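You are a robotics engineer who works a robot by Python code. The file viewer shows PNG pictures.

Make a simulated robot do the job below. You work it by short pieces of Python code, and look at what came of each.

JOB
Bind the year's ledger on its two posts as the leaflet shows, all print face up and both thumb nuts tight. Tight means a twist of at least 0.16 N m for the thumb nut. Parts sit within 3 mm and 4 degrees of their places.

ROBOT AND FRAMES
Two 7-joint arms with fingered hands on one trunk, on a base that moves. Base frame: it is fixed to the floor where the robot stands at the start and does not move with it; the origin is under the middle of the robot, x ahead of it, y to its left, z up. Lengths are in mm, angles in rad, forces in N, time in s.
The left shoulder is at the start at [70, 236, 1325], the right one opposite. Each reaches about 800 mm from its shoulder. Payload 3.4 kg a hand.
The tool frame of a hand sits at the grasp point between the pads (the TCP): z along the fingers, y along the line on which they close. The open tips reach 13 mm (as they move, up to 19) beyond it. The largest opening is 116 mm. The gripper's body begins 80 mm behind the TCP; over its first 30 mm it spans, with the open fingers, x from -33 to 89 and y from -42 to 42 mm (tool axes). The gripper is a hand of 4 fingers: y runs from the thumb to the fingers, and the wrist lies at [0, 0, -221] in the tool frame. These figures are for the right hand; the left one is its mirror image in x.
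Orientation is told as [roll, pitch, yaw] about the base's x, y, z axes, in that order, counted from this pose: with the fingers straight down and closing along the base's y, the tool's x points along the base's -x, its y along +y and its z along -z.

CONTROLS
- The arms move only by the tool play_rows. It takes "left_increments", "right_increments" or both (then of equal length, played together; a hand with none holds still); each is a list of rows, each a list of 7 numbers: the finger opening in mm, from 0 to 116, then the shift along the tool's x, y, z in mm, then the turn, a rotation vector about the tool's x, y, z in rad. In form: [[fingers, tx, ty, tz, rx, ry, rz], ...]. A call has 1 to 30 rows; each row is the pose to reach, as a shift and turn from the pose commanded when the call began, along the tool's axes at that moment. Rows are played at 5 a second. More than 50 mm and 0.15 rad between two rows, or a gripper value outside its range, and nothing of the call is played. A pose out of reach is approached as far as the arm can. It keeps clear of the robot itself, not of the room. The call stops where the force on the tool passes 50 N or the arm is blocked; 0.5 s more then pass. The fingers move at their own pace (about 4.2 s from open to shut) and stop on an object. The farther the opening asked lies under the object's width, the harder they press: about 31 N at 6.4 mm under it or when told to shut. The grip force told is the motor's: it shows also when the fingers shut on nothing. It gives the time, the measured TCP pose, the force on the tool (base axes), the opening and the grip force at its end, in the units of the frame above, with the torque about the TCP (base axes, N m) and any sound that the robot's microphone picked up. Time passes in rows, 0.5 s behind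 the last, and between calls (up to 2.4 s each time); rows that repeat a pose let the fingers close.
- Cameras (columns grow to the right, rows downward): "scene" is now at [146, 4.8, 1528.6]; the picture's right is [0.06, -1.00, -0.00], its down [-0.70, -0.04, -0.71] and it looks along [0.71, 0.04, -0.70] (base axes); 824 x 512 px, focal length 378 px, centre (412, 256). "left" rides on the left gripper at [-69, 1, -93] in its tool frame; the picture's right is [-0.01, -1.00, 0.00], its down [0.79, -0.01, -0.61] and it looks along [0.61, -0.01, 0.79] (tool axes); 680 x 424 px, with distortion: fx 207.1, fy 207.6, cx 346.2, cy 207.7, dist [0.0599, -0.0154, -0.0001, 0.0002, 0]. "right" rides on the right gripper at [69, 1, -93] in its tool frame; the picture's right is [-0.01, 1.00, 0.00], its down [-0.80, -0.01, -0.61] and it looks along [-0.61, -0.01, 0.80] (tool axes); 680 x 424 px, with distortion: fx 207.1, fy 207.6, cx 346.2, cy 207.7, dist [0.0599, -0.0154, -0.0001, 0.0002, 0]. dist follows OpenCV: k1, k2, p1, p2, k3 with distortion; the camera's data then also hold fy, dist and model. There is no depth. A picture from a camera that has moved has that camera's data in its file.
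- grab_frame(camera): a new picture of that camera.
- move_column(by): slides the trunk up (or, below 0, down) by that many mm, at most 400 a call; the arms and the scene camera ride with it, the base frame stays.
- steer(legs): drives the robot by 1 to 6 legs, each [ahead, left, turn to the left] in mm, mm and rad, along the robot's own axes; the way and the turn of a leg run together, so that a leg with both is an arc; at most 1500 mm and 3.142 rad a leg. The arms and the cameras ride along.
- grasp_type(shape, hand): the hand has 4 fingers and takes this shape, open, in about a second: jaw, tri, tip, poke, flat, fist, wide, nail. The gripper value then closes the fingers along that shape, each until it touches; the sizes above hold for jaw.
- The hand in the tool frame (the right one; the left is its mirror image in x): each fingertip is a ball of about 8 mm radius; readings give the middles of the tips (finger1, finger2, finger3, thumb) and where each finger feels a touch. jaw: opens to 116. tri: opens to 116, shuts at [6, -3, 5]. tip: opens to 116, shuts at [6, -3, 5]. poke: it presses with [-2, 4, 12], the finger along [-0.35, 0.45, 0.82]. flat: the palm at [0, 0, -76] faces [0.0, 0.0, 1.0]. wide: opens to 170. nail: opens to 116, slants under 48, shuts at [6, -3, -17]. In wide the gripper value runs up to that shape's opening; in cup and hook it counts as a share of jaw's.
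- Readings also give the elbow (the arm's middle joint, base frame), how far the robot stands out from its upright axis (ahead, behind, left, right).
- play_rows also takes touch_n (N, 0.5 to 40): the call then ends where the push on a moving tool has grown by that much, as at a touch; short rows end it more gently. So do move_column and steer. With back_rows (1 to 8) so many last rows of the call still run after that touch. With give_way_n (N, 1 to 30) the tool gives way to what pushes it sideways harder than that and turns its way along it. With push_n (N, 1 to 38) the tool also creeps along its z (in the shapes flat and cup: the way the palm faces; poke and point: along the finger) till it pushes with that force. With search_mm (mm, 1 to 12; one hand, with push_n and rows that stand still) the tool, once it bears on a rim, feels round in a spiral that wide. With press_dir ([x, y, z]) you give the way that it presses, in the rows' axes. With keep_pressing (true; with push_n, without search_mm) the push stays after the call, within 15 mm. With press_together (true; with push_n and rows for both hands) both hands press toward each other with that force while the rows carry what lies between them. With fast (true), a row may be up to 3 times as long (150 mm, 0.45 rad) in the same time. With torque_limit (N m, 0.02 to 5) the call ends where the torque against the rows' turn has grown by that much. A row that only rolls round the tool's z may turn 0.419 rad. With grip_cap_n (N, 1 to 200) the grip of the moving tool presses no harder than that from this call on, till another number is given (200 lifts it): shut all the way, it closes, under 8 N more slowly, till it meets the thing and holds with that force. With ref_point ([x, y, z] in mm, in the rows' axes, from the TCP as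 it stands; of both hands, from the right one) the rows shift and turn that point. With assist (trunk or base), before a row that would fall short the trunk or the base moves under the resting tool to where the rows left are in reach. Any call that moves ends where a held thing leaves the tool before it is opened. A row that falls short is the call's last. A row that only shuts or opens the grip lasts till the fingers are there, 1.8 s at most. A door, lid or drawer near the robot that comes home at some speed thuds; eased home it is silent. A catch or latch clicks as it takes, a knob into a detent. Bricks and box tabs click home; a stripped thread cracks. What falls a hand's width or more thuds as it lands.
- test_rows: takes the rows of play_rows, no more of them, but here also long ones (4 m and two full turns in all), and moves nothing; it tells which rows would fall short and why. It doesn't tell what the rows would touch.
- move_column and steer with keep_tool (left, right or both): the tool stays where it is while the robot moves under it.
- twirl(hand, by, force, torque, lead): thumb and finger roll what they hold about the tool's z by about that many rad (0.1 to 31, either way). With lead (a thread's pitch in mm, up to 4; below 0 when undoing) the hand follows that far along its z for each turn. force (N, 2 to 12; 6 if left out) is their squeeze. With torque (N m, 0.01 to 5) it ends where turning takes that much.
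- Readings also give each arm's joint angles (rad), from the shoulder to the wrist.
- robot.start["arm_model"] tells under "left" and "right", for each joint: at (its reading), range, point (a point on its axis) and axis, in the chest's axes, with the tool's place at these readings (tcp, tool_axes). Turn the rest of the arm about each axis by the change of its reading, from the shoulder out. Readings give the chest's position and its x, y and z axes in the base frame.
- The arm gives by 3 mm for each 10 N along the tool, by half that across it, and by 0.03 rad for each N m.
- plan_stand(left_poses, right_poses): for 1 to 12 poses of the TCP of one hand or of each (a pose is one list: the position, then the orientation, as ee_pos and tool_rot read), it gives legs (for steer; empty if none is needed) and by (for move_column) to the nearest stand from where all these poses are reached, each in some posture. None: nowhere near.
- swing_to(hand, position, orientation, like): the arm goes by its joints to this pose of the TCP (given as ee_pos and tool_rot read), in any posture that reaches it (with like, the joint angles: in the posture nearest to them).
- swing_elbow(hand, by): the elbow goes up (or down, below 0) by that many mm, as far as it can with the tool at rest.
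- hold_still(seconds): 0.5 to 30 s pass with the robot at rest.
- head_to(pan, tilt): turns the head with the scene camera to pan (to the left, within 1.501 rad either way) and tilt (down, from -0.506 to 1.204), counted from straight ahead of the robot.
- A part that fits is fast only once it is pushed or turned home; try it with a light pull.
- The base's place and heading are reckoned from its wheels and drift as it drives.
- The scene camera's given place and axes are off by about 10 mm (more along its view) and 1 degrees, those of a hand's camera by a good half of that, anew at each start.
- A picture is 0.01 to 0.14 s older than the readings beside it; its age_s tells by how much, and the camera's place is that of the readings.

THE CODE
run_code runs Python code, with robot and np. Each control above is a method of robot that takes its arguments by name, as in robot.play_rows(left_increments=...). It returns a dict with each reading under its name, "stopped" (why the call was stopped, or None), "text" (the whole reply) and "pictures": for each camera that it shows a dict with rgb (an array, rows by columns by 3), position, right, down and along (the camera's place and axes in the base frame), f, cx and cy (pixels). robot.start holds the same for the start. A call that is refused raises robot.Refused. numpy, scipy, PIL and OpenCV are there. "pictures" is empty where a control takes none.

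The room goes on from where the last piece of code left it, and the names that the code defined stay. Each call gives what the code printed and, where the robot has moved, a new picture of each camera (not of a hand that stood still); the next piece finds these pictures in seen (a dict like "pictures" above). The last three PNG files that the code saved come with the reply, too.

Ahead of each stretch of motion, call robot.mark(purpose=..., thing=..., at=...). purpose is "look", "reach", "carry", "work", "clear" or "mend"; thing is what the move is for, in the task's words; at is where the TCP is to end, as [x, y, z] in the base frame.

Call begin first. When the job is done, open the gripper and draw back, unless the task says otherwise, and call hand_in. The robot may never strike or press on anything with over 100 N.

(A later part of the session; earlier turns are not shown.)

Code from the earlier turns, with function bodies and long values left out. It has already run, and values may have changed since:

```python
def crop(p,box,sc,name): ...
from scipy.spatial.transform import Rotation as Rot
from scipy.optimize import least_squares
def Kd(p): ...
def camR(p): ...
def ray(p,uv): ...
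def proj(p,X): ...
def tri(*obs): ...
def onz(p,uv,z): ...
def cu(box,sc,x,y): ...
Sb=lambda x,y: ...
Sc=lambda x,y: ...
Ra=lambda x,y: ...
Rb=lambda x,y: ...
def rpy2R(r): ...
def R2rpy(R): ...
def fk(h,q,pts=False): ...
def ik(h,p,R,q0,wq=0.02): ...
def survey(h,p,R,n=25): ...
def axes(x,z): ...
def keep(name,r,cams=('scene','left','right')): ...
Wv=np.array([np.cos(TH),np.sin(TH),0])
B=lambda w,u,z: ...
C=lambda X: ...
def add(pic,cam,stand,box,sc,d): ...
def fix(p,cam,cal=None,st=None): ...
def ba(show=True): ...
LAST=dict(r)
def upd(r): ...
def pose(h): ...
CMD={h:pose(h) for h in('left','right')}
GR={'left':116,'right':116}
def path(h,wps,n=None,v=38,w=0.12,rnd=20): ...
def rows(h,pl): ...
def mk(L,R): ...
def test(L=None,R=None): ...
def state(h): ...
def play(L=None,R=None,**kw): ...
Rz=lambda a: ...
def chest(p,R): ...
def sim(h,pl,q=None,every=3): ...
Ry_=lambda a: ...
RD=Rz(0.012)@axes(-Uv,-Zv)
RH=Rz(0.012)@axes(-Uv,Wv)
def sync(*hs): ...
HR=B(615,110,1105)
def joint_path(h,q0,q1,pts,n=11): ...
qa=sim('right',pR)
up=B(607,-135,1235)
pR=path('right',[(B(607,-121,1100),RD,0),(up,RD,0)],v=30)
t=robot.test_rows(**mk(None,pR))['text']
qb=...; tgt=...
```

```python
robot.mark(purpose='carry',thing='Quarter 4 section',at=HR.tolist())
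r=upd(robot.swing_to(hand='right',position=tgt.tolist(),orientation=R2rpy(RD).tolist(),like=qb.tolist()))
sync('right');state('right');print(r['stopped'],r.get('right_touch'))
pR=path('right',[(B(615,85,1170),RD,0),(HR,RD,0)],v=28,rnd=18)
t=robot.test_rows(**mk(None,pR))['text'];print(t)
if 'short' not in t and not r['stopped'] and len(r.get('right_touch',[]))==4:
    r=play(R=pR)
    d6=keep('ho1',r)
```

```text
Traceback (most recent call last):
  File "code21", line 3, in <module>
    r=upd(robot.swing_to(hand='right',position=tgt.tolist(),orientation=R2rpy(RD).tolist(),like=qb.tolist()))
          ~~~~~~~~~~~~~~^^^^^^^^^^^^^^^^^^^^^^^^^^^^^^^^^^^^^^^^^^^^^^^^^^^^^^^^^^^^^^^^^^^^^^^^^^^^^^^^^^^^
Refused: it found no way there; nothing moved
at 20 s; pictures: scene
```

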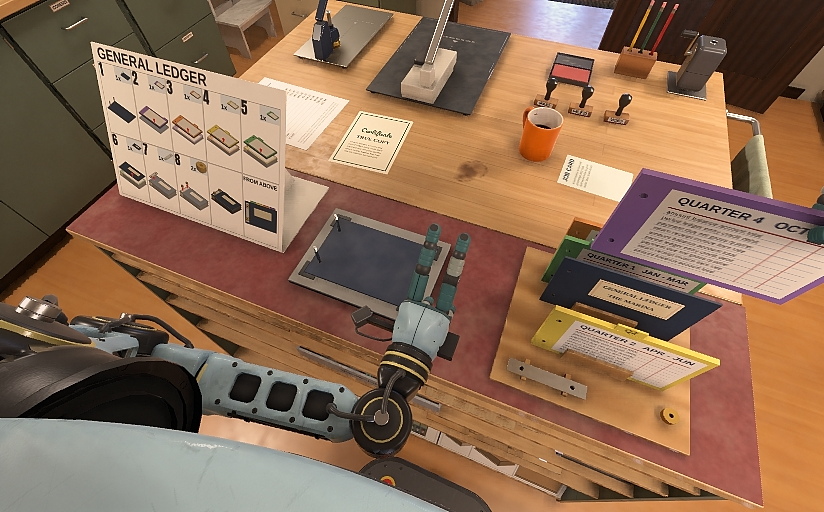

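```python
def jp_stats(h,q0,q1,pts):
    A=np.array(LAST['chest axes']).T;f=lambda x:C(A@x+LAST['chest position'])
    Ps=[];tl=[];lo=[]
    for a in np.linspace(0,1,31):
        p,R=fk(h,q0+(q1-q0)*a);Ps.append(f(p));tl.append(np.arccos(min(1,-R[2,2])));lo.append(min(f(p+R@np.array(x))[2] for x in pts))
    Ps=np.array(Ps);a,b=Ps[0],Ps[-1];tt=np.clip((Ps-a)@(b-a)/max((b-a)@(b-a),1e-6),0,1)
    return 'dev %.0f sink %.0f tilt %.2f lowest %.0f'%(np.linalg.norm(Ps-a-tt[:,None]*(b-a),axis=1).max(),min(a[2],b[2])-Ps[:,2].min(),max(tl),min(lo))
qn=np.array(LAST['right_joint angles'])
for tg in [(615,-10,1190),(610,-70,1190),(600,-135,1200),(560,-135,1200),(540,-200,1200)]:
    for q1 in (1.6,2.0,2.4):
        qb,e,m=ik('right',*chest(B(*tg),RD),np.array([q1,0.7,-q1+0.1,1.7,-1.1,1.5,0.8]));print(tg,qb,round(m,2),jp_stats('right',qn,qb,[(-175,0,122),(35,0,122)]))
```

```text
(615, -10, 1190) [ 1.81  0.62 -1.6   1.7  -1.36  1.65  1.07] 0.35 dev 184 sink 33 tilt 0.54 lowest 1037
(615, -10, 1190) [ 2.06  0.58 -1.91  1.7  -1.18  1.47  1.02] 0.54 dev 173 sink 22 tilt 0.66 lowest 1052
(615, -10, 1190) [ 2.26  0.5  -2.17  1.7  -0.99  1.32  0.93] 0.4 dev 161 sink 13 tilt 0.79 lowest 1056
(610, -70, 1190) [ 1.8   0.81 -1.58  1.79 -1.39  1.69  0.98] 0.32 dev 189 sink 28 tilt 0.44 lowest 1038
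(610, -70, 1190) [ 2.08  0.77 -1.93  1.79 -1.22  1.5   0.93] 0.5 dev 179 sink 22 tilt 0.56 lowest 1047
(610, -70, 1190) [ 2.32  0.67 -2.23  1.79 -1.04  1.34  0.85] 0.33 dev 168 sink 16 tilt 0.69 lowest 1051
(600, -135, 1200) [ 1.79  1.   -1.54  1.84 -1.4   1.75  0.85] 0.26 dev 197 sink 26 tilt 0.35 lowest 1048
(600, -135, 1200) [ 2.12  0.97 -1.94  1.84 -1.25  1.58  0.81] 0.43 dev 191 sink 26 tilt 0.45 lowest 1049
(600, -135, 1200) [ 2.4   0.86 -2.3   1.84 -1.09  1.41  0.74] 0.27 dev 180 sink 26 tilt 0.59 lowest 1053
(560, -135, 1200) [ 1.78  1.1  -1.5   2.02 -1.37  1.76  0.93] 0.25 dev 180 sink 17 tilt 0.30 lowest 1057
(560, -135, 1200) [ 2.15  1.07 -1.92  2.02 -1.26  1.61  0.89] 0.4 dev 179 sink 16 tilt 0.40 lowest 1058
(560, -135, 1200) [ 2.49  0.97 -2.32  2.02 -1.12  1.43  0.82] 0.25 dev 171 sink 14 tilt 0.53 lowest 1062
(540, -200, 1200) [ 1.75  1.32 -1.45  2.07 -1.39  1.81  0.77] 0.2 dev 131 sink 10 tilt 0.18 lowest 1064
(540, -200, 1200) [ 2.15  1.31 -1.89  2.07 -1.32  1.72  0.74] 0.29 dev 137 sink 14 tilt 0.26 lowest 1060
(540, -200, 1200) [ 2.57  1.23 -2.36  2.07 -1.23  1.59  0.71] 0.2 dev 135 sink 18 tilt 0.38 lowest 1055
at 20 s; pictures: none, as the robot has not moved
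```

```python
for tg,q1 in [((590,-40,1200),2.2),((560,-120,1210),2.0),((540,-190,1215),2.0),((530,-240,1220),1.8)]:
    qb,e,m=ik('right',*chest(B(*tg),RD),np.array([q1,0.7,-q1+0.1,1.7,-1.1,1.5,0.8]));print(tg,qb,jp_stats('right',qn,qb,[(-175,0,122),(35,0,122)]))
    try:
        r=upd(robot.swing_to(hand='right',position=B(*tg).tolist(),orientation=R2rpy(RD).tolist(),like=qb.tolist()))
    except robot.Refused as ex:
        print(ex);continue
    sync('right');state('right');print(r['stopped'],r.get('right_touch'),r['time']);break
pR=path('right',[(B(612,85,1185),RD,0),(HR,RD,0)],v=28,rnd=18)
test(None,pR)
```

```text
(590, -40, 1200) [ 2.24  0.68 -2.06  1.84 -1.09  1.41  0.99] dev 163 sink 14 tilt 0.66 lowest 1068
it found no way there; nothing moved
(560, -120, 1210) [ 2.17  1.03 -1.91  2.01 -1.22  1.61  0.92] dev 179 sink 19 tilt 0.43 lowest 1066
it found no way there; nothing moved
(540, -190, 1215) [ 2.18  1.27 -1.87  2.06 -1.29  1.74  0.77] dev 138 sink 18 tilt 0.29 lowest 1070
it found no way there; nothing moved
(530, -240, 1220) [ 1.97  1.41 -1.61  2.04 -1.35  1.85  0.64] dev 106 sink 13 tilt 0.18 lowest 1081
it found no way there; nothing moved
right hand would fall short: row 7, 8, 9, 10, 11, 12, 13, 14 (row 7: joint 1, 2 at its end (1 is at the shoulder); short by 13.0 mm and 0.0 rad; another posture of the arm reaches the last pose; with assist the robot looks for a place from which the rows are in reach)
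right fingertips at the last pose, as now bent (base frame): [[613.0, 18.0, 1103.0], [617.0, 56.0, 1103.0], [634.0, 54.0, 1103.0], [630.0, 16.0, 1104.0]]
at 20 s; pictures: scene
```

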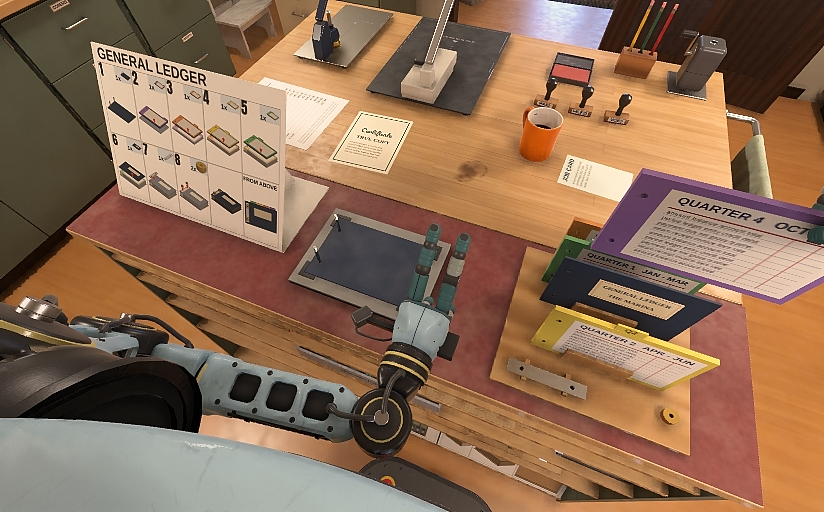

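```python
import itertools,time
t0=time.time()
for w,u,z in itertools.product((520,480,440),(-200,-260,-320),(1180,1100)):
    wps=[(B(w+25,u,1200),RD,0),(B(w,u,z),RD,0),(B(w+20,-80,z),RD,0),(B(560,20,1180),RD,0),(B(612,95,1175),RD,0),(HR,RD,0)]
    pR=path('right',wps,v=40,rnd=18)
    if len(pR)>30: pR=path('right',wps,n=30,rnd=18)
    print(w,u,z,len(pR),robot.test_rows(**mk(None,pR))['text'].split('\n')[0][:170])
print(time.time()-t0)
```

```text
520 -200 1180 15 right hand would fall short: row 11, 12, 13, 14, 15 (row 11: joint 1, 2 at its end (1 is at the shoulder); short by 33.0 mm and 0.0 rad; another posture of the arm reache
520 -200 1100 18 right hand would fall short: row 14, 15, 16, 17, 18 (row 14: joint 1, 2 at its end (1 is at the shoulder); short by 35.0 mm and 0.0 rad; another posture of the arm reache
520 -260 1180 18 right hand would fall short: row 14, 15, 16, 17, 18 (row 14: joint 1, 2 at its end (1 is at the shoulder); short by 33.0 mm and 0.0 rad; another posture of the arm reache
520 -260 1100 21 right hand would fall short: row 17, 18, 19, 20, 21 (row 17: joint 1, 2 at its end (1 is at the shoulder); short by 36.0 mm and 0.0 rad; another posture of the arm reache
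520 -320 1180 21 right hand would fall short: row 17, 18, 19, 20, 21 (row 17: joint 1, 2 at its end (1 is at the shoulder); short by 33.0 mm and 0.0 rad; another posture of the arm reache
520 -320 1100 23 every row is in reach
480 -200 1180 16 right hand would fall short: row 12, 13, 14, 15, 16 (row 12: joint 1, 2 at its end (1 is at the shoulder); short by 31.0 mm and 0.0 rad; another posture of the arm reache
480 -200 1100 19 right hand would fall short: row 15, 16, 17, 18, 19 (row 15: joint 1, 2 at its end (1 is at the shoulder); short by 34.0 mm and 0.0 rad; another posture of the arm reache
480 -260 1180 19 right hand would fall short: row 15, 16, 17, 18, 19 (row 15: joint 1, 2 at its end (1 is at the shoulder); short by 33.0 mm and 0.0 rad; another posture of the arm reache
480 -260 1100 21 every row is in reach
480 -320 1180 22 right hand would fall short: row 18, 19, 20, 21, 22 (row 18: joint 1, 2 at its end (1 is at the shoulder); short by 36.0 mm and 0.0 rad; another posture of the arm reache
480 -320 1100 24 every row is in reach
440 -200 1180 18 every row is in reach
440 -200 1100 20 right hand would fall short: row 8, 9, 16, 17, 18, 19, 20 (row 8: joint 4 at its end (1 is at the shoulder); short by 8.0 mm and 0.0 rad; another posture of the arm reach
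440 -260 1180 20 right hand would fall short: row 16, 17, 18, 19, 20 (row 16: joint 1, 2 at its end (1 is at the shoulder); short by 32.0 mm and 0.0 rad; another posture of the arm reache
440 -260 1100 23 every row is in reach
440 -320 1180 23 right hand would fall short: row 19, 20, 21, 22, 23 (row 19: joint 1, 2 at its end (1 is at the shoulder); short by 35.0 mm and 0.0 rad; another posture of the arm reache
440 -320 1100 25 every row is in reach
9.52630352973938
at 20 s; pictures: scene
```

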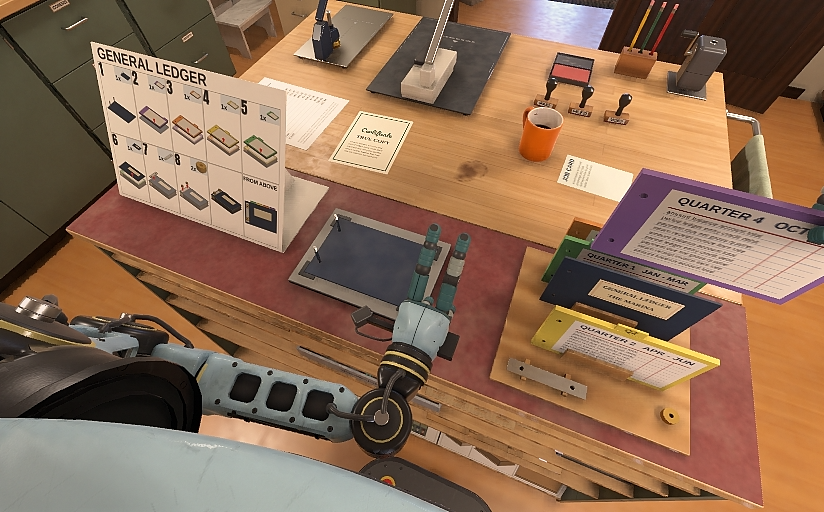

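```python
for w,u,z in itertools.product((490,465,445),(-220,-250,-280),(1150,1110)):
    wps=[(B(w+25,u,1200),RD,0),(B(w,u,z),RD,0),(B(w+10,-160,z),RD,0),(B(515,-110,1185),RD,0),(B(608,-50,1185),RD,0),(HR,RD,0)]
    pR=path('right',wps,v=32,rnd=15)
    if len(pR)>30: pR=path('right',wps,n=30,rnd=15)
    print(w,u,z,len(pR),robot.test_rows(**mk(None,pR))['text'].split('\n')[0][:110])
```

```text
490 -220 1150 21 right hand would fall short: row 17, 18, 19, 20, 21 (row 17: joint 1, 2 at its end (1 is at the shoulder); sho
490 -220 1110 23 right hand would fall short: row 19, 20, 21, 22, 23 (row 19: joint 1, 2 at its end (1 is at the shoulder); sho
490 -250 1150 23 right hand would fall short: row 19, 20, 21, 22, 23 (row 19: joint 1, 2 at its end (1 is at the shoulder); sho
490 -250 1110 25 every row is in reach
490 -280 1150 25 every row is in reach
490 -280 1110 27 every row is in reach
465 -220 1150 22 every row is in reach
465 -220 1110 24 every row is in reach
465 -250 1150 24 right hand would fall short: row 20, 21, 22, 23, 24 (row 20: joint 1, 2 at its end (1 is at the shoulder); sho
465 -250 1110 26 every row is in reach
465 -280 1150 25 right hand would fall short: row 21, 22, 23, 24, 25 (row 21: joint 1, 2 at its end (1 is at the shoulder); sho
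465 -280 1110 27 every row is in reach
445 -220 1150 23 every row is in reach
445 -220 1110 25 every row is in reach
445 -250 1150 25 right hand would fall short: row 21, 22, 23, 24, 25 (row 21: joint 1, 2 at its end (1 is at the shoulder); sho
445 -250 1110 26 every row is in reach
445 -280 1150 26 every row is in reach
445 -280 1110 28 every row is in reach
at 20 s; pictures: scene
```

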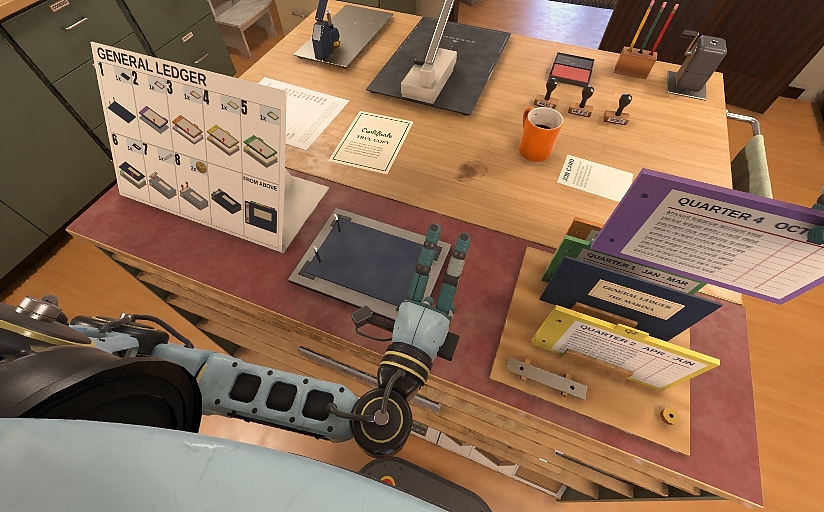

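```python
w,u,z=465,-250,1110
wps=[(B(w+25,u,1200),RD,0),(B(w,u,z),RD,0),(B(w+10,-160,z),RD,0),(B(515,-110,1185),RD,0),(B(608,-50,1185),RD,0)]
robot.mark(purpose='carry',thing='Quarter 4 section',at=HR.tolist())
r=play(R=path('right',wps,v=32,rnd=15))
sync('right')
pR=path('right',[(B(610,40,1130),RD,0),(HR,RD,0)],v=30)
t=robot.test_rows(**mk(None,pR))['text'];print(t)
if 'short' not in t and not r['stopped']:
    r=play(R=pR)
    d6=keep('ho1',r)
```

```text
right wuz [ 607.71  -48.8  1186.6 ] cmd [ 608.  -50. 1185.] drot [0.0001, 0.001, -0.0068] F [ 0.56 -0.44 -1.7 ] T [-0.1   0.01  0.01] w 4.2 g 31.2 
  tips [[19.2, 10.0, 4.6], [-18.3, 10.4, 4.0], [-19.3, -7.6, 4.0], [18.4, -6.8, 3.4]] q [-0.846, 2.505, 0.946, 1.801, -1.042, 1.33, 0.911]
t 24.4 stopped None {'right_touch': [[18.5, 5.9, 3.7], [-19.6, 5.0, 4.4], [-18.5, -2.8, 3.1], [19.6, -2.0, 4.3]], "right joints allow a turn about the tool's z of": [2.094, -4.014]}
right hand would fall short: row 4, 5, 6, 7, 8 (row 4: joint 1, 2 at its end (1 is at the shoulder); short by 29.0 mm and 0.0 rad; another posture of the arm reaches the last pose; with assist the robot looks for a place from which the rows are in reach)
right fingertips at the last pose, as now bent (base frame): [[613.0, 17.0, 1101.0], [617.0, 55.0, 1101.0], [633.0, 53.0, 1101.0], [629.0, 15.0, 1102.0]]
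at 24 s; pictures: scene, right
```

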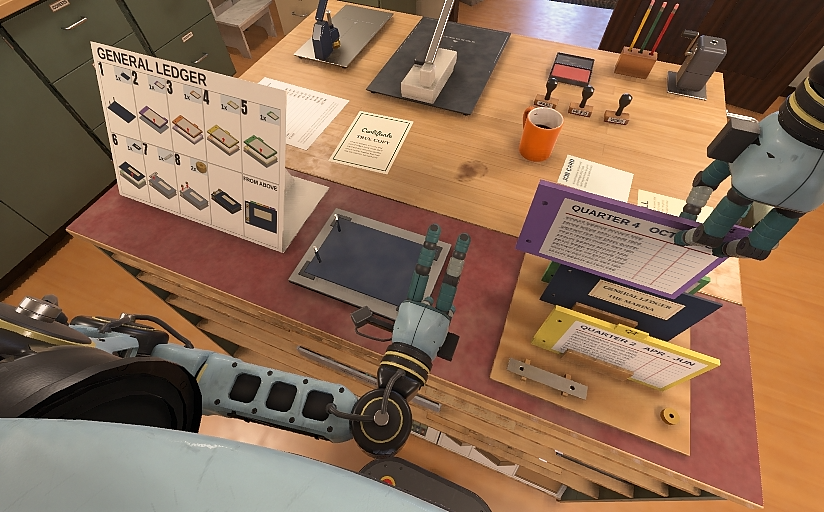

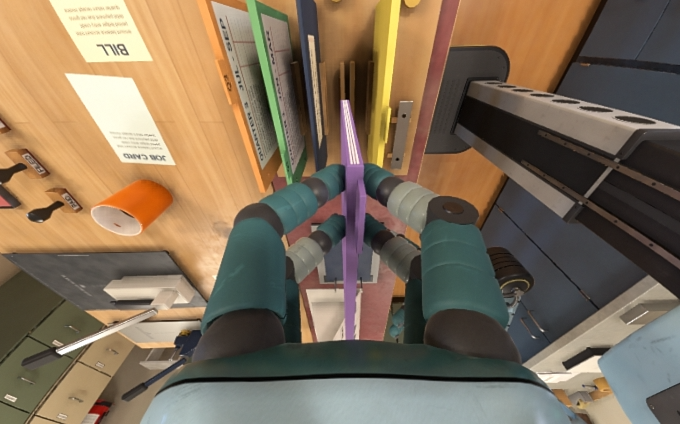

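```python
Rw=lambda a:Rot.from_rotvec(Rz(0.012)@Wv*a).as_matrix()
for a,u,z in[(0.5,100,1085),(0.6,100,1085),(0.6,85,1100)]:
    pR=path('right',[(B(609,35,1160),Rw(a*.7)@RD,0),(B(612,u,z),Rw(a)@RD,0)],v=28,w=0.09)
    print(a,u,z,len(pR),robot.test_rows(**mk(None,pR))['text'].split('\n')[0][:150]);sim('right',pR,every=20)
print(C(pose('right')[0]))
```

```text
0.5 100 1085 10 right hand would fall short: row 9, 10 (row 9: joint 1, 2 at its end (1 is at the shoulder); short by 21.0 mm and 0.035 rad; another posture of the ar
9 [-1.15  2.57  0.94  1.84 -0.96  0.64  0.86] e19.0 m0.00 [ 294. -365.   84.]
0.6 100 1085 11 right hand would fall short: row 10, 11 (row 10: joint 1, 2 at its end (1 is at the shoulder); short by 7.0 mm and 0.017 rad; another posture of the a
10 [-1.15  2.57  0.89  1.82 -0.79  0.58  0.69] e12.0 m0.00 [ 295. -366.   83.]
0.6 85 1100 10 every row is in reach
9 [-1.15  2.55  0.92  1.78 -0.77  0.67  0.67] e0.0 m0.00 [ 293. -368.   83.]
[ 607.71  -48.8  1186.6 ]
at 24 s; pictures: scene
```

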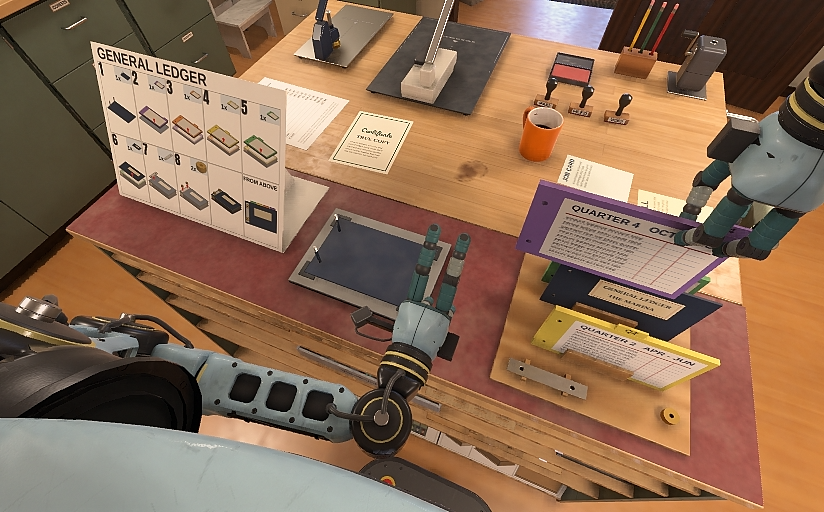

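```python
a=0.65;HR1=B(608,75,1105);RR=Rw(a)@RD;RL=Rw(a)@RH
pl_=HR1+RR@np.array([-95,1.4,54.5]);pre=pl_-RL[:,2]*38
sync('left')
pR=path('right',[(B(608,25,1160),Rw(a*.7)@RD,0),(HR1,RR,0)],n=11)
pL=path('left',[(pre,RL,152)],n=11)
t=robot.test_rows(**mk(pL,pR))['text'];print(t)
if 'short' not in t:
    robot.mark(purpose='carry',thing='Quarter 4 section',at=HR1.tolist())
    r=play(pL,pR)
    d6=keep('ho1',r)
```

```text
every row is in reach
left fingertips at the last pose, as now bent (base frame): [[579.0, 188.0, 1054.0], [576.0, 158.0, 1031.0], [563.0, 45.0, 1182.0], [566.0, 74.0, 1206.0]]
right fingertips at the last pose, as now bent (base frame): [[602.0, -11.0, 1090.0], [605.0, 19.0, 1113.0], [622.0, 18.0, 1113.0], [619.0, -13.0, 1091.0]]
left wuz [ 566.95  185.71 1118.5 ] cmd [ 567.3   183.13 1119.11] drot [-0.0001, -0.001, -0.0005] F [0.91 0.81 0.6 ] T [-0.01  0.01 -0.02] w 151.6 g 0.0 
  tips [[-18.9, 83.7, -6.6], [19.5, 83.9, -6.4], [19.3, -84.1, -6.7], [-18.7, -83.6, -6.9]] q [0.291, 0.62, -1.349, 2.295, -1.136, -1.457, -2.379]
right wuz [ 609.63   74.82 1105.4 ] cmd [ 608.   75. 1105.] drot [-0.0001, -0.0008, 0.0056] F [-0.25 -0.43 -1.9 ] T [-0.14  0.02  0.02] w 4.3 g 31.0 
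  tips [[19.2, 10.0, 4.6], [-18.3, 10.4, 4.0], [-19.3, -7.6, 4.0], [18.4, -6.8, 3.4]] q [-1.148, 2.471, 0.925, 1.826, -0.744, 0.663, 0.6]
t 27.2 stopped None {'right_touch': [[18.5, 6.3, 3.9], [-19.0, 4.8, 4.2], [-19.4, -2.9, 3.8], [18.9, -2.1, 3.9]], "left joints allow a turn about the tool's z of": [0.698, -5.585], "right joints allow a turn about the tool's z of": [2.443, -3.491]}
at 27 s; pictures: scene, right, left
```

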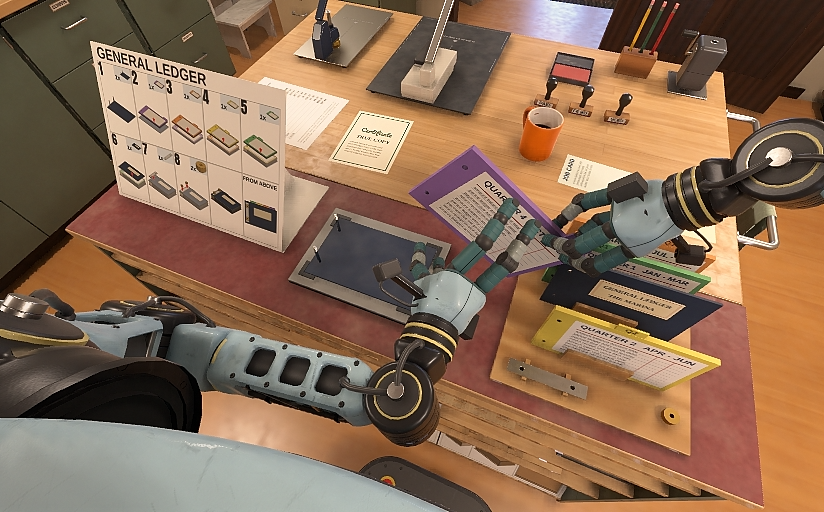

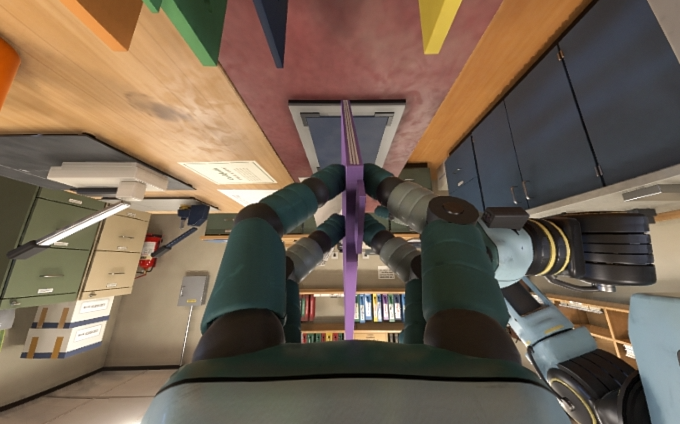

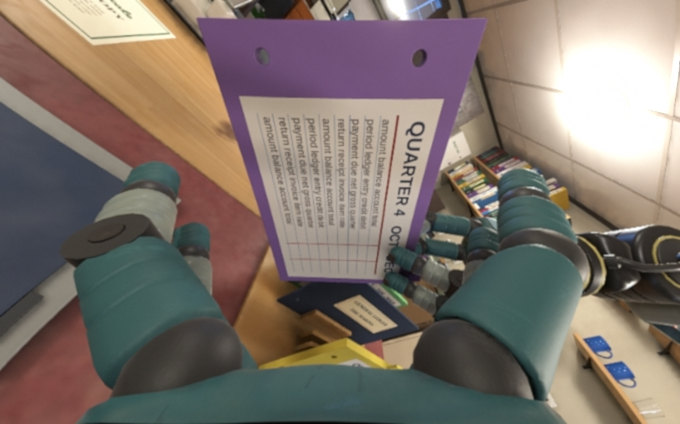

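```python
crop(d6['left'],(185,5,500,300),4.5,'a.png')
crop(d6['scene'],(400,135,600,295),7,'b.png')
crop(d6['right'],(300,85,410,345),5,'c.png')
```

```text
at 27 s; pictures: a.png, b.png, c.png
```

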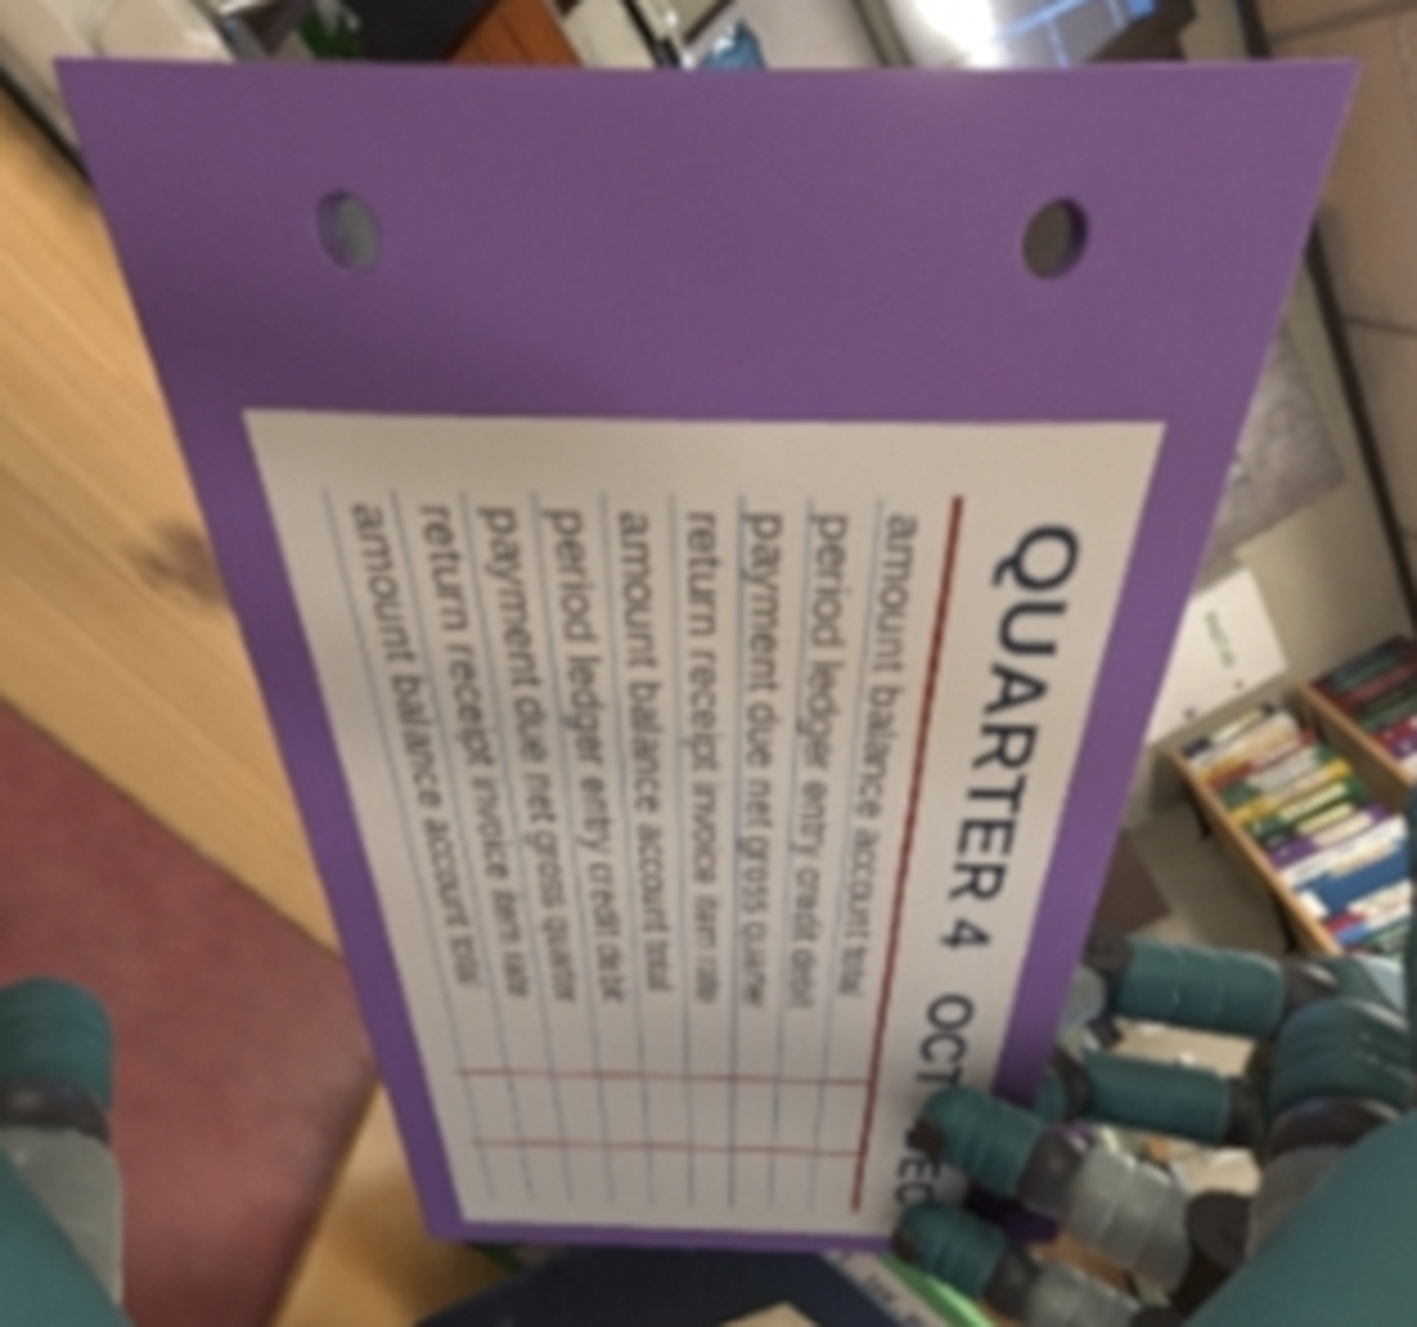

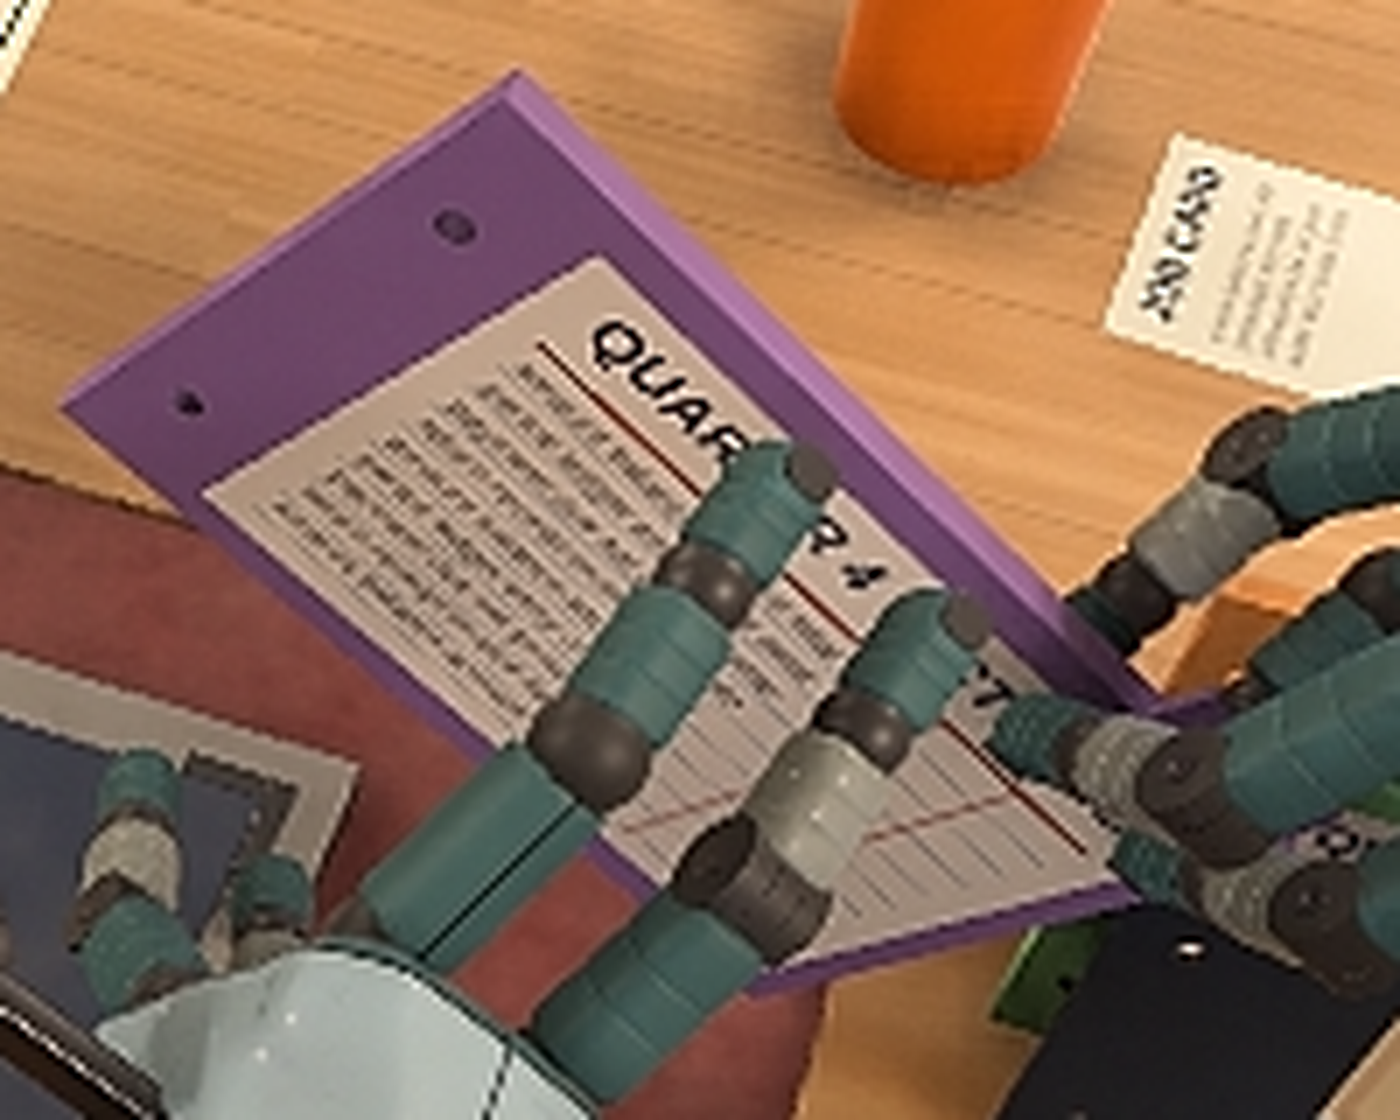

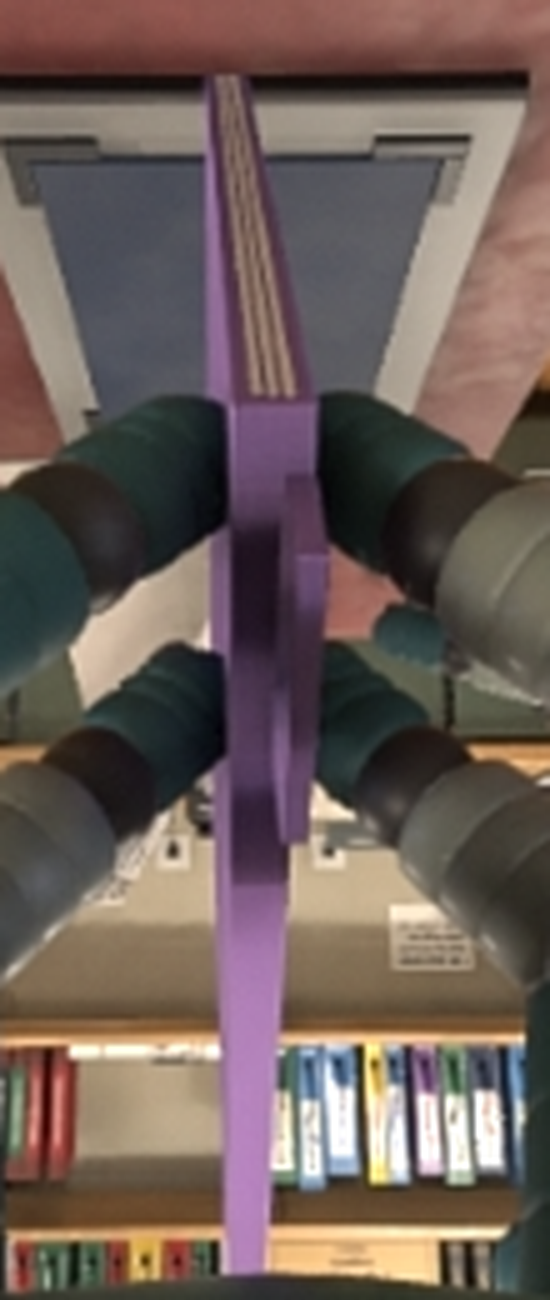

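```python
def ob(pic,cam,box,sc,d): return [(pic,cam,k,np.array(cu(box,sc,*v))) for k,v in d.items()]
def model(D):
    sp,hh,L,lx,ly,lr=D
    return dict(hb=(0,40,0),ht=(0,-40,0),sb=(-sp,hh,0),st=(-sp,-hh,0),rb=(L-sp,hh,0),rt=(L-sp,-hh,0),lb=(lx,ly,-.15),lt=(lx,-ly,-.15),lrb=(lr,ly,-.15),lrt=(lr,-ly,-.15))
DS=np.array([14,67.5,210,20,59,188.])
def fitplate(obs,p0,R0_,D=None,free=False,mod=model,quiet=False):
    D=DS if D is None else D
    def f(x):
        M=mod(x[6:] if free else D);R=R0_@Rot.from_rotvec(x[3:6]).as_matrix()
        e=[(proj(fix(p,c),p0+R0_@x[:3]+R@np.array(M[k]))[0]-uv) for p,c,k,uv in obs]
        return np.r_[np.concatenate(e),(x[6:]-D)*0.1 if free else []]
    r=least_squares(f,np.r_[np.zeros(6),D if free else []]);x=r.x
    if not quiet: print('rms %.2f'%np.sqrt((r.fun**2).mean()),'max %.2f'%np.abs(r.fun).max(),x[6:] if free else '')
    return p0+R0_@x[:3],R0_@Rot.from_rotvec(x[3:6]).as_matrix()
def rel(h,PR):
    p,R=pose(h);return R.T@(PR[0]-p),Rot.from_matrix(R.T@PR[1]).as_rotvec().round(4).tolist()
oL=ob(d6['left'],'left',(185,5),4.5,dict(hb=(349,232),ht=(1055,238),sb=(53,58),st=(1360,61),rb=(428,1238),lb=(242,409),lt=(1166,424),lrb=(463,1220)))
oS=ob(d6['scene'],'scene',(400,135),7,dict(hb=(188,404),ht=(454,227),sb=(61,409),st=(503,92),rb=(752,998),lb=(202,493),lt=(600,257)))
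oR=ob(d6['right'],'right',(300,85),5,dict(rb=(247,75),rt=(317,402)))
p,R=pose('left');g0=p+R@np.array([-66,0,34])
for o in(oL,oL+oS+oR):
    PR=fitplate(o,g0,R,free=True);print(rel('left',PR))
    pr_,Rr_=pose('right');print('  right touches in plate frame',((pr_+np.array(LAST['right_touch'])@Rr_.T)-PR[0])@PR[1])
```

```text
rms 0.16 max 0.31 [ 13.73  67.31 208.65  18.16  57.82 187.32]
(array([-63.42,  -1.59,  39.86]), [0.0311, 0.011, -0.0148])
  right touches in plate frame [[179.34 -48.92  -1.16]
 [141.82 -49.14  -0.26]
 [141.3  -49.28   7.44]
 [179.6  -48.63   7.24]]
rms 0.50 max 1.24 [ 13.74  66.71 210.25  17.98  57.35 186.79]
(array([-63.39,  -1.55,  38.83]), [0.0349, 0.0098, -0.0116])
  right touches in plate frame [[179.13 -49.5   -0.14]
 [141.61 -49.59   0.81]
 [141.1  -49.7    8.51]
 [179.41 -49.17   8.26]]
at 27 s; pictures: none, as the robot has not moved
```

```python
DS=np.array([13.75,67.3,209,18.15,57.8,187.3])
PR=fitplate(oL,g0,R)
g=PR[0]+PR[1]@np.array([66,0,5.0]);sync('left')
robot.mark(purpose='reach',thing='Quarter 4 section (take it over)',at=g.tolist())
r=play(L=path('left',[(g,PR[1],148)],v=16))
d7=keep('ho1b',r,('left',))
if np.linalg.norm(r['left_ft_force'])<3:
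    r=play(L=[(g,PR[1],120)]*2,grip_cap_n=20)
d8=keep('ho1c',r);state('right');print(rel('left',PR))
```

```text
rms 0.18 max 0.32 
left wuz [ 612.    181.27 1118.4 ] cmd [ 611.11  182.49 1119.1 ] drot [-0.0055, 0.0003, -0.0028] F [0.47 0.26 0.2 ] T [ 0.01 -0.02  0.  ] w 149.6 g 0.1 
  tips [[-19.6, 82.2, -5.6], [19.6, 81.5, -5.2], [19.1, -82.1, -4.8], [-18.9, -82.9, -4.7]] q [0.382, 0.616, -1.293, 2.204, -1.037, -1.358, -2.313]
t 28.6 stopped None {'right_touch': [[18.9, 5.6, 4.5], [-18.9, 5.2, 4.5], [-19.1, -2.9, 4.4], [19.4, -2.1, 3.5]], "left joints allow a turn about the tool's z of": [1.745, -5.76]}
left wuz [ 611.74  181.74 1118.  ] cmd [ 611.11  182.49 1119.1 ] drot [-0.0032, 0.0024, -0.002] F [-1.81  0.79  0.3 ] T [-0.   -0.06 -0.05] w 134.9 g 19.8 
  tips [[-19.1, 73.9, 0.0], [18.4, 75.2, -0.8], [18.9, -71.5, 1.0], [-19.4, -71.9, 0.2]] q [0.38, 0.618, -1.295, 2.206, -1.035, -1.358, -2.314]
t 29.9 stopped None {'left_mean force': [-0.84, 1.21, -0.14], 'left_touch': [[-18.7, 69.5, -1.3], [19.2, 69.5, -2.3], [19.1, -65.7, -3.8], [-19.1, -65.9, -2.5]], 'right_mean force': [1.0, -0.89, -1.27], 'right_touch': [[19.1, 6.1, 4.0], [-18.2, 4.8, 4.5], [-18.7, -3.7, 3.2], [19.2, -2.1, 4.0]], "left joints allow a turn about the tool's z of": [1.745, -5.76]}
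right wuz [ 609.77   74.43 1105.7 ] cmd [ 608.   75. 1105.] drot [0.001, -0.0001, 0.0012] F [ 0.91 -0.9  -1.9 ] T [-0.1   0.03 -0.23] w 4.0 g 31.1 
  tips [[19.2, 10.0, 4.6], [-18.9, 9.8, 4.2], [-18.9, -8.3, 4.0], [18.4, -6.8, 3.4]] q [-1.145, 2.47, 0.923, 1.831, -0.745, 0.66, 0.606]
(array([-67.24,  -0.69,  -5.8 ]), [0.0005, -0.0027, 0.0035])
at 30 s; pictures: scene, left
```

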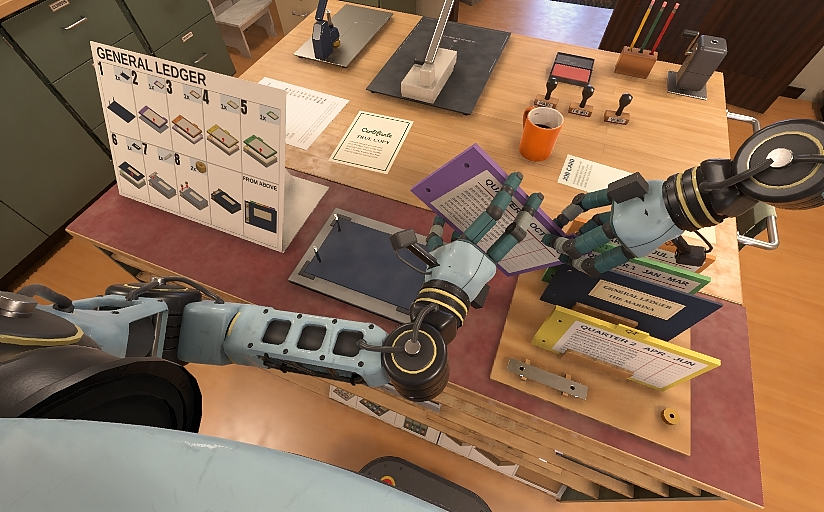

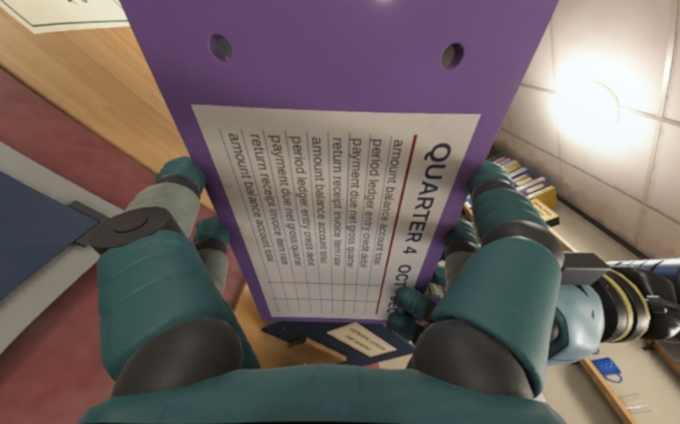

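```python
sync('right');p,R=CMD['right']
bk=B(600,-110,1180)
robot.mark(purpose='clear',thing='Quarter 4 section',at=bk.tolist())
GR['right']=21
pR=[(p,R,21)]+path('right',[(p-R[:,2]*55,R,21),(bk,RD,21)],v=30,w=0.11,rnd=12)
r=play(R=pR);state('left')
d9=keep('ho1d',r)
qn=np.array(r['right_joint angles'])
for tg in[(737,-125,1100),(737,-125,1140)]:
    qb,e,m=ik('right',*chest(B(*tg),RD),np.array([1.9,0.5,-2.0,1.26,-1.3,1.4,0.68]));print(qb,m,jp_stats('right',qn,qb,[(0,0,13),(30,0,13),(-30,0,13),(89,0,-80)]))
crop(d9['left'],(170,20,510,330),4,'a.png')
```

```text
right wuz [ 599.53 -111.23 1178.4 ] cmd [ 600. -110. 1180.] drot [0.0041, 0.0006, 0.0012] F [-0.38  0.66  0.4 ] T [ 0.02 -0.03 -0.01] w 19.8 g 0.1 
  tips [[18.7, 18.6, 4.7], [-19.3, 18.1, 5.0], [-18.4, -18.4, 4.7], [18.9, -19.3, 4.5]] q [-0.709, 2.37, 0.756, 1.883, -1.044, 1.292, 0.773]
t 33.3 stopped None {'left_touch': [[-18.6, 69.0, -1.7], [18.4, 69.1, -1.3], [18.7, -66.5, -2.4], [-19.3, -66.6, -3.0]], "right joints allow a turn about the tool's z of": [2.269, -3.84]}
left wuz [ 611.82  179.43 1118.4 ] cmd [ 611.11  182.49 1119.1 ] drot [-0.0032, 0.0024, -0.002] F [ 0.66 -0.42  1.1 ] T [ 0.04 -0.01 -0.02] w 134.9 g 20.0 
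  tips [[-19.1, 73.9, 0.0], [18.4, 75.2, -0.8], [18.9, -71.5, 1.0], [-19.4, -71.9, 0.2]] q [0.382, 0.616, -1.295, 2.203, -1.035, -1.358, -2.314]
[ 1.8   0.55 -2.    1.12 -1.26  1.39  0.49] 0.5674169017161503 dev 250 sink 69 tilt 0.60 lowest 1006
[ 1.86  0.55 -1.98  1.11 -1.24  1.46  0.49] 0.5447688388358869 dev 248 sink 82 tilt 0.62 lowest 1032
at 33 s; pictures: scene, right, a.png
```

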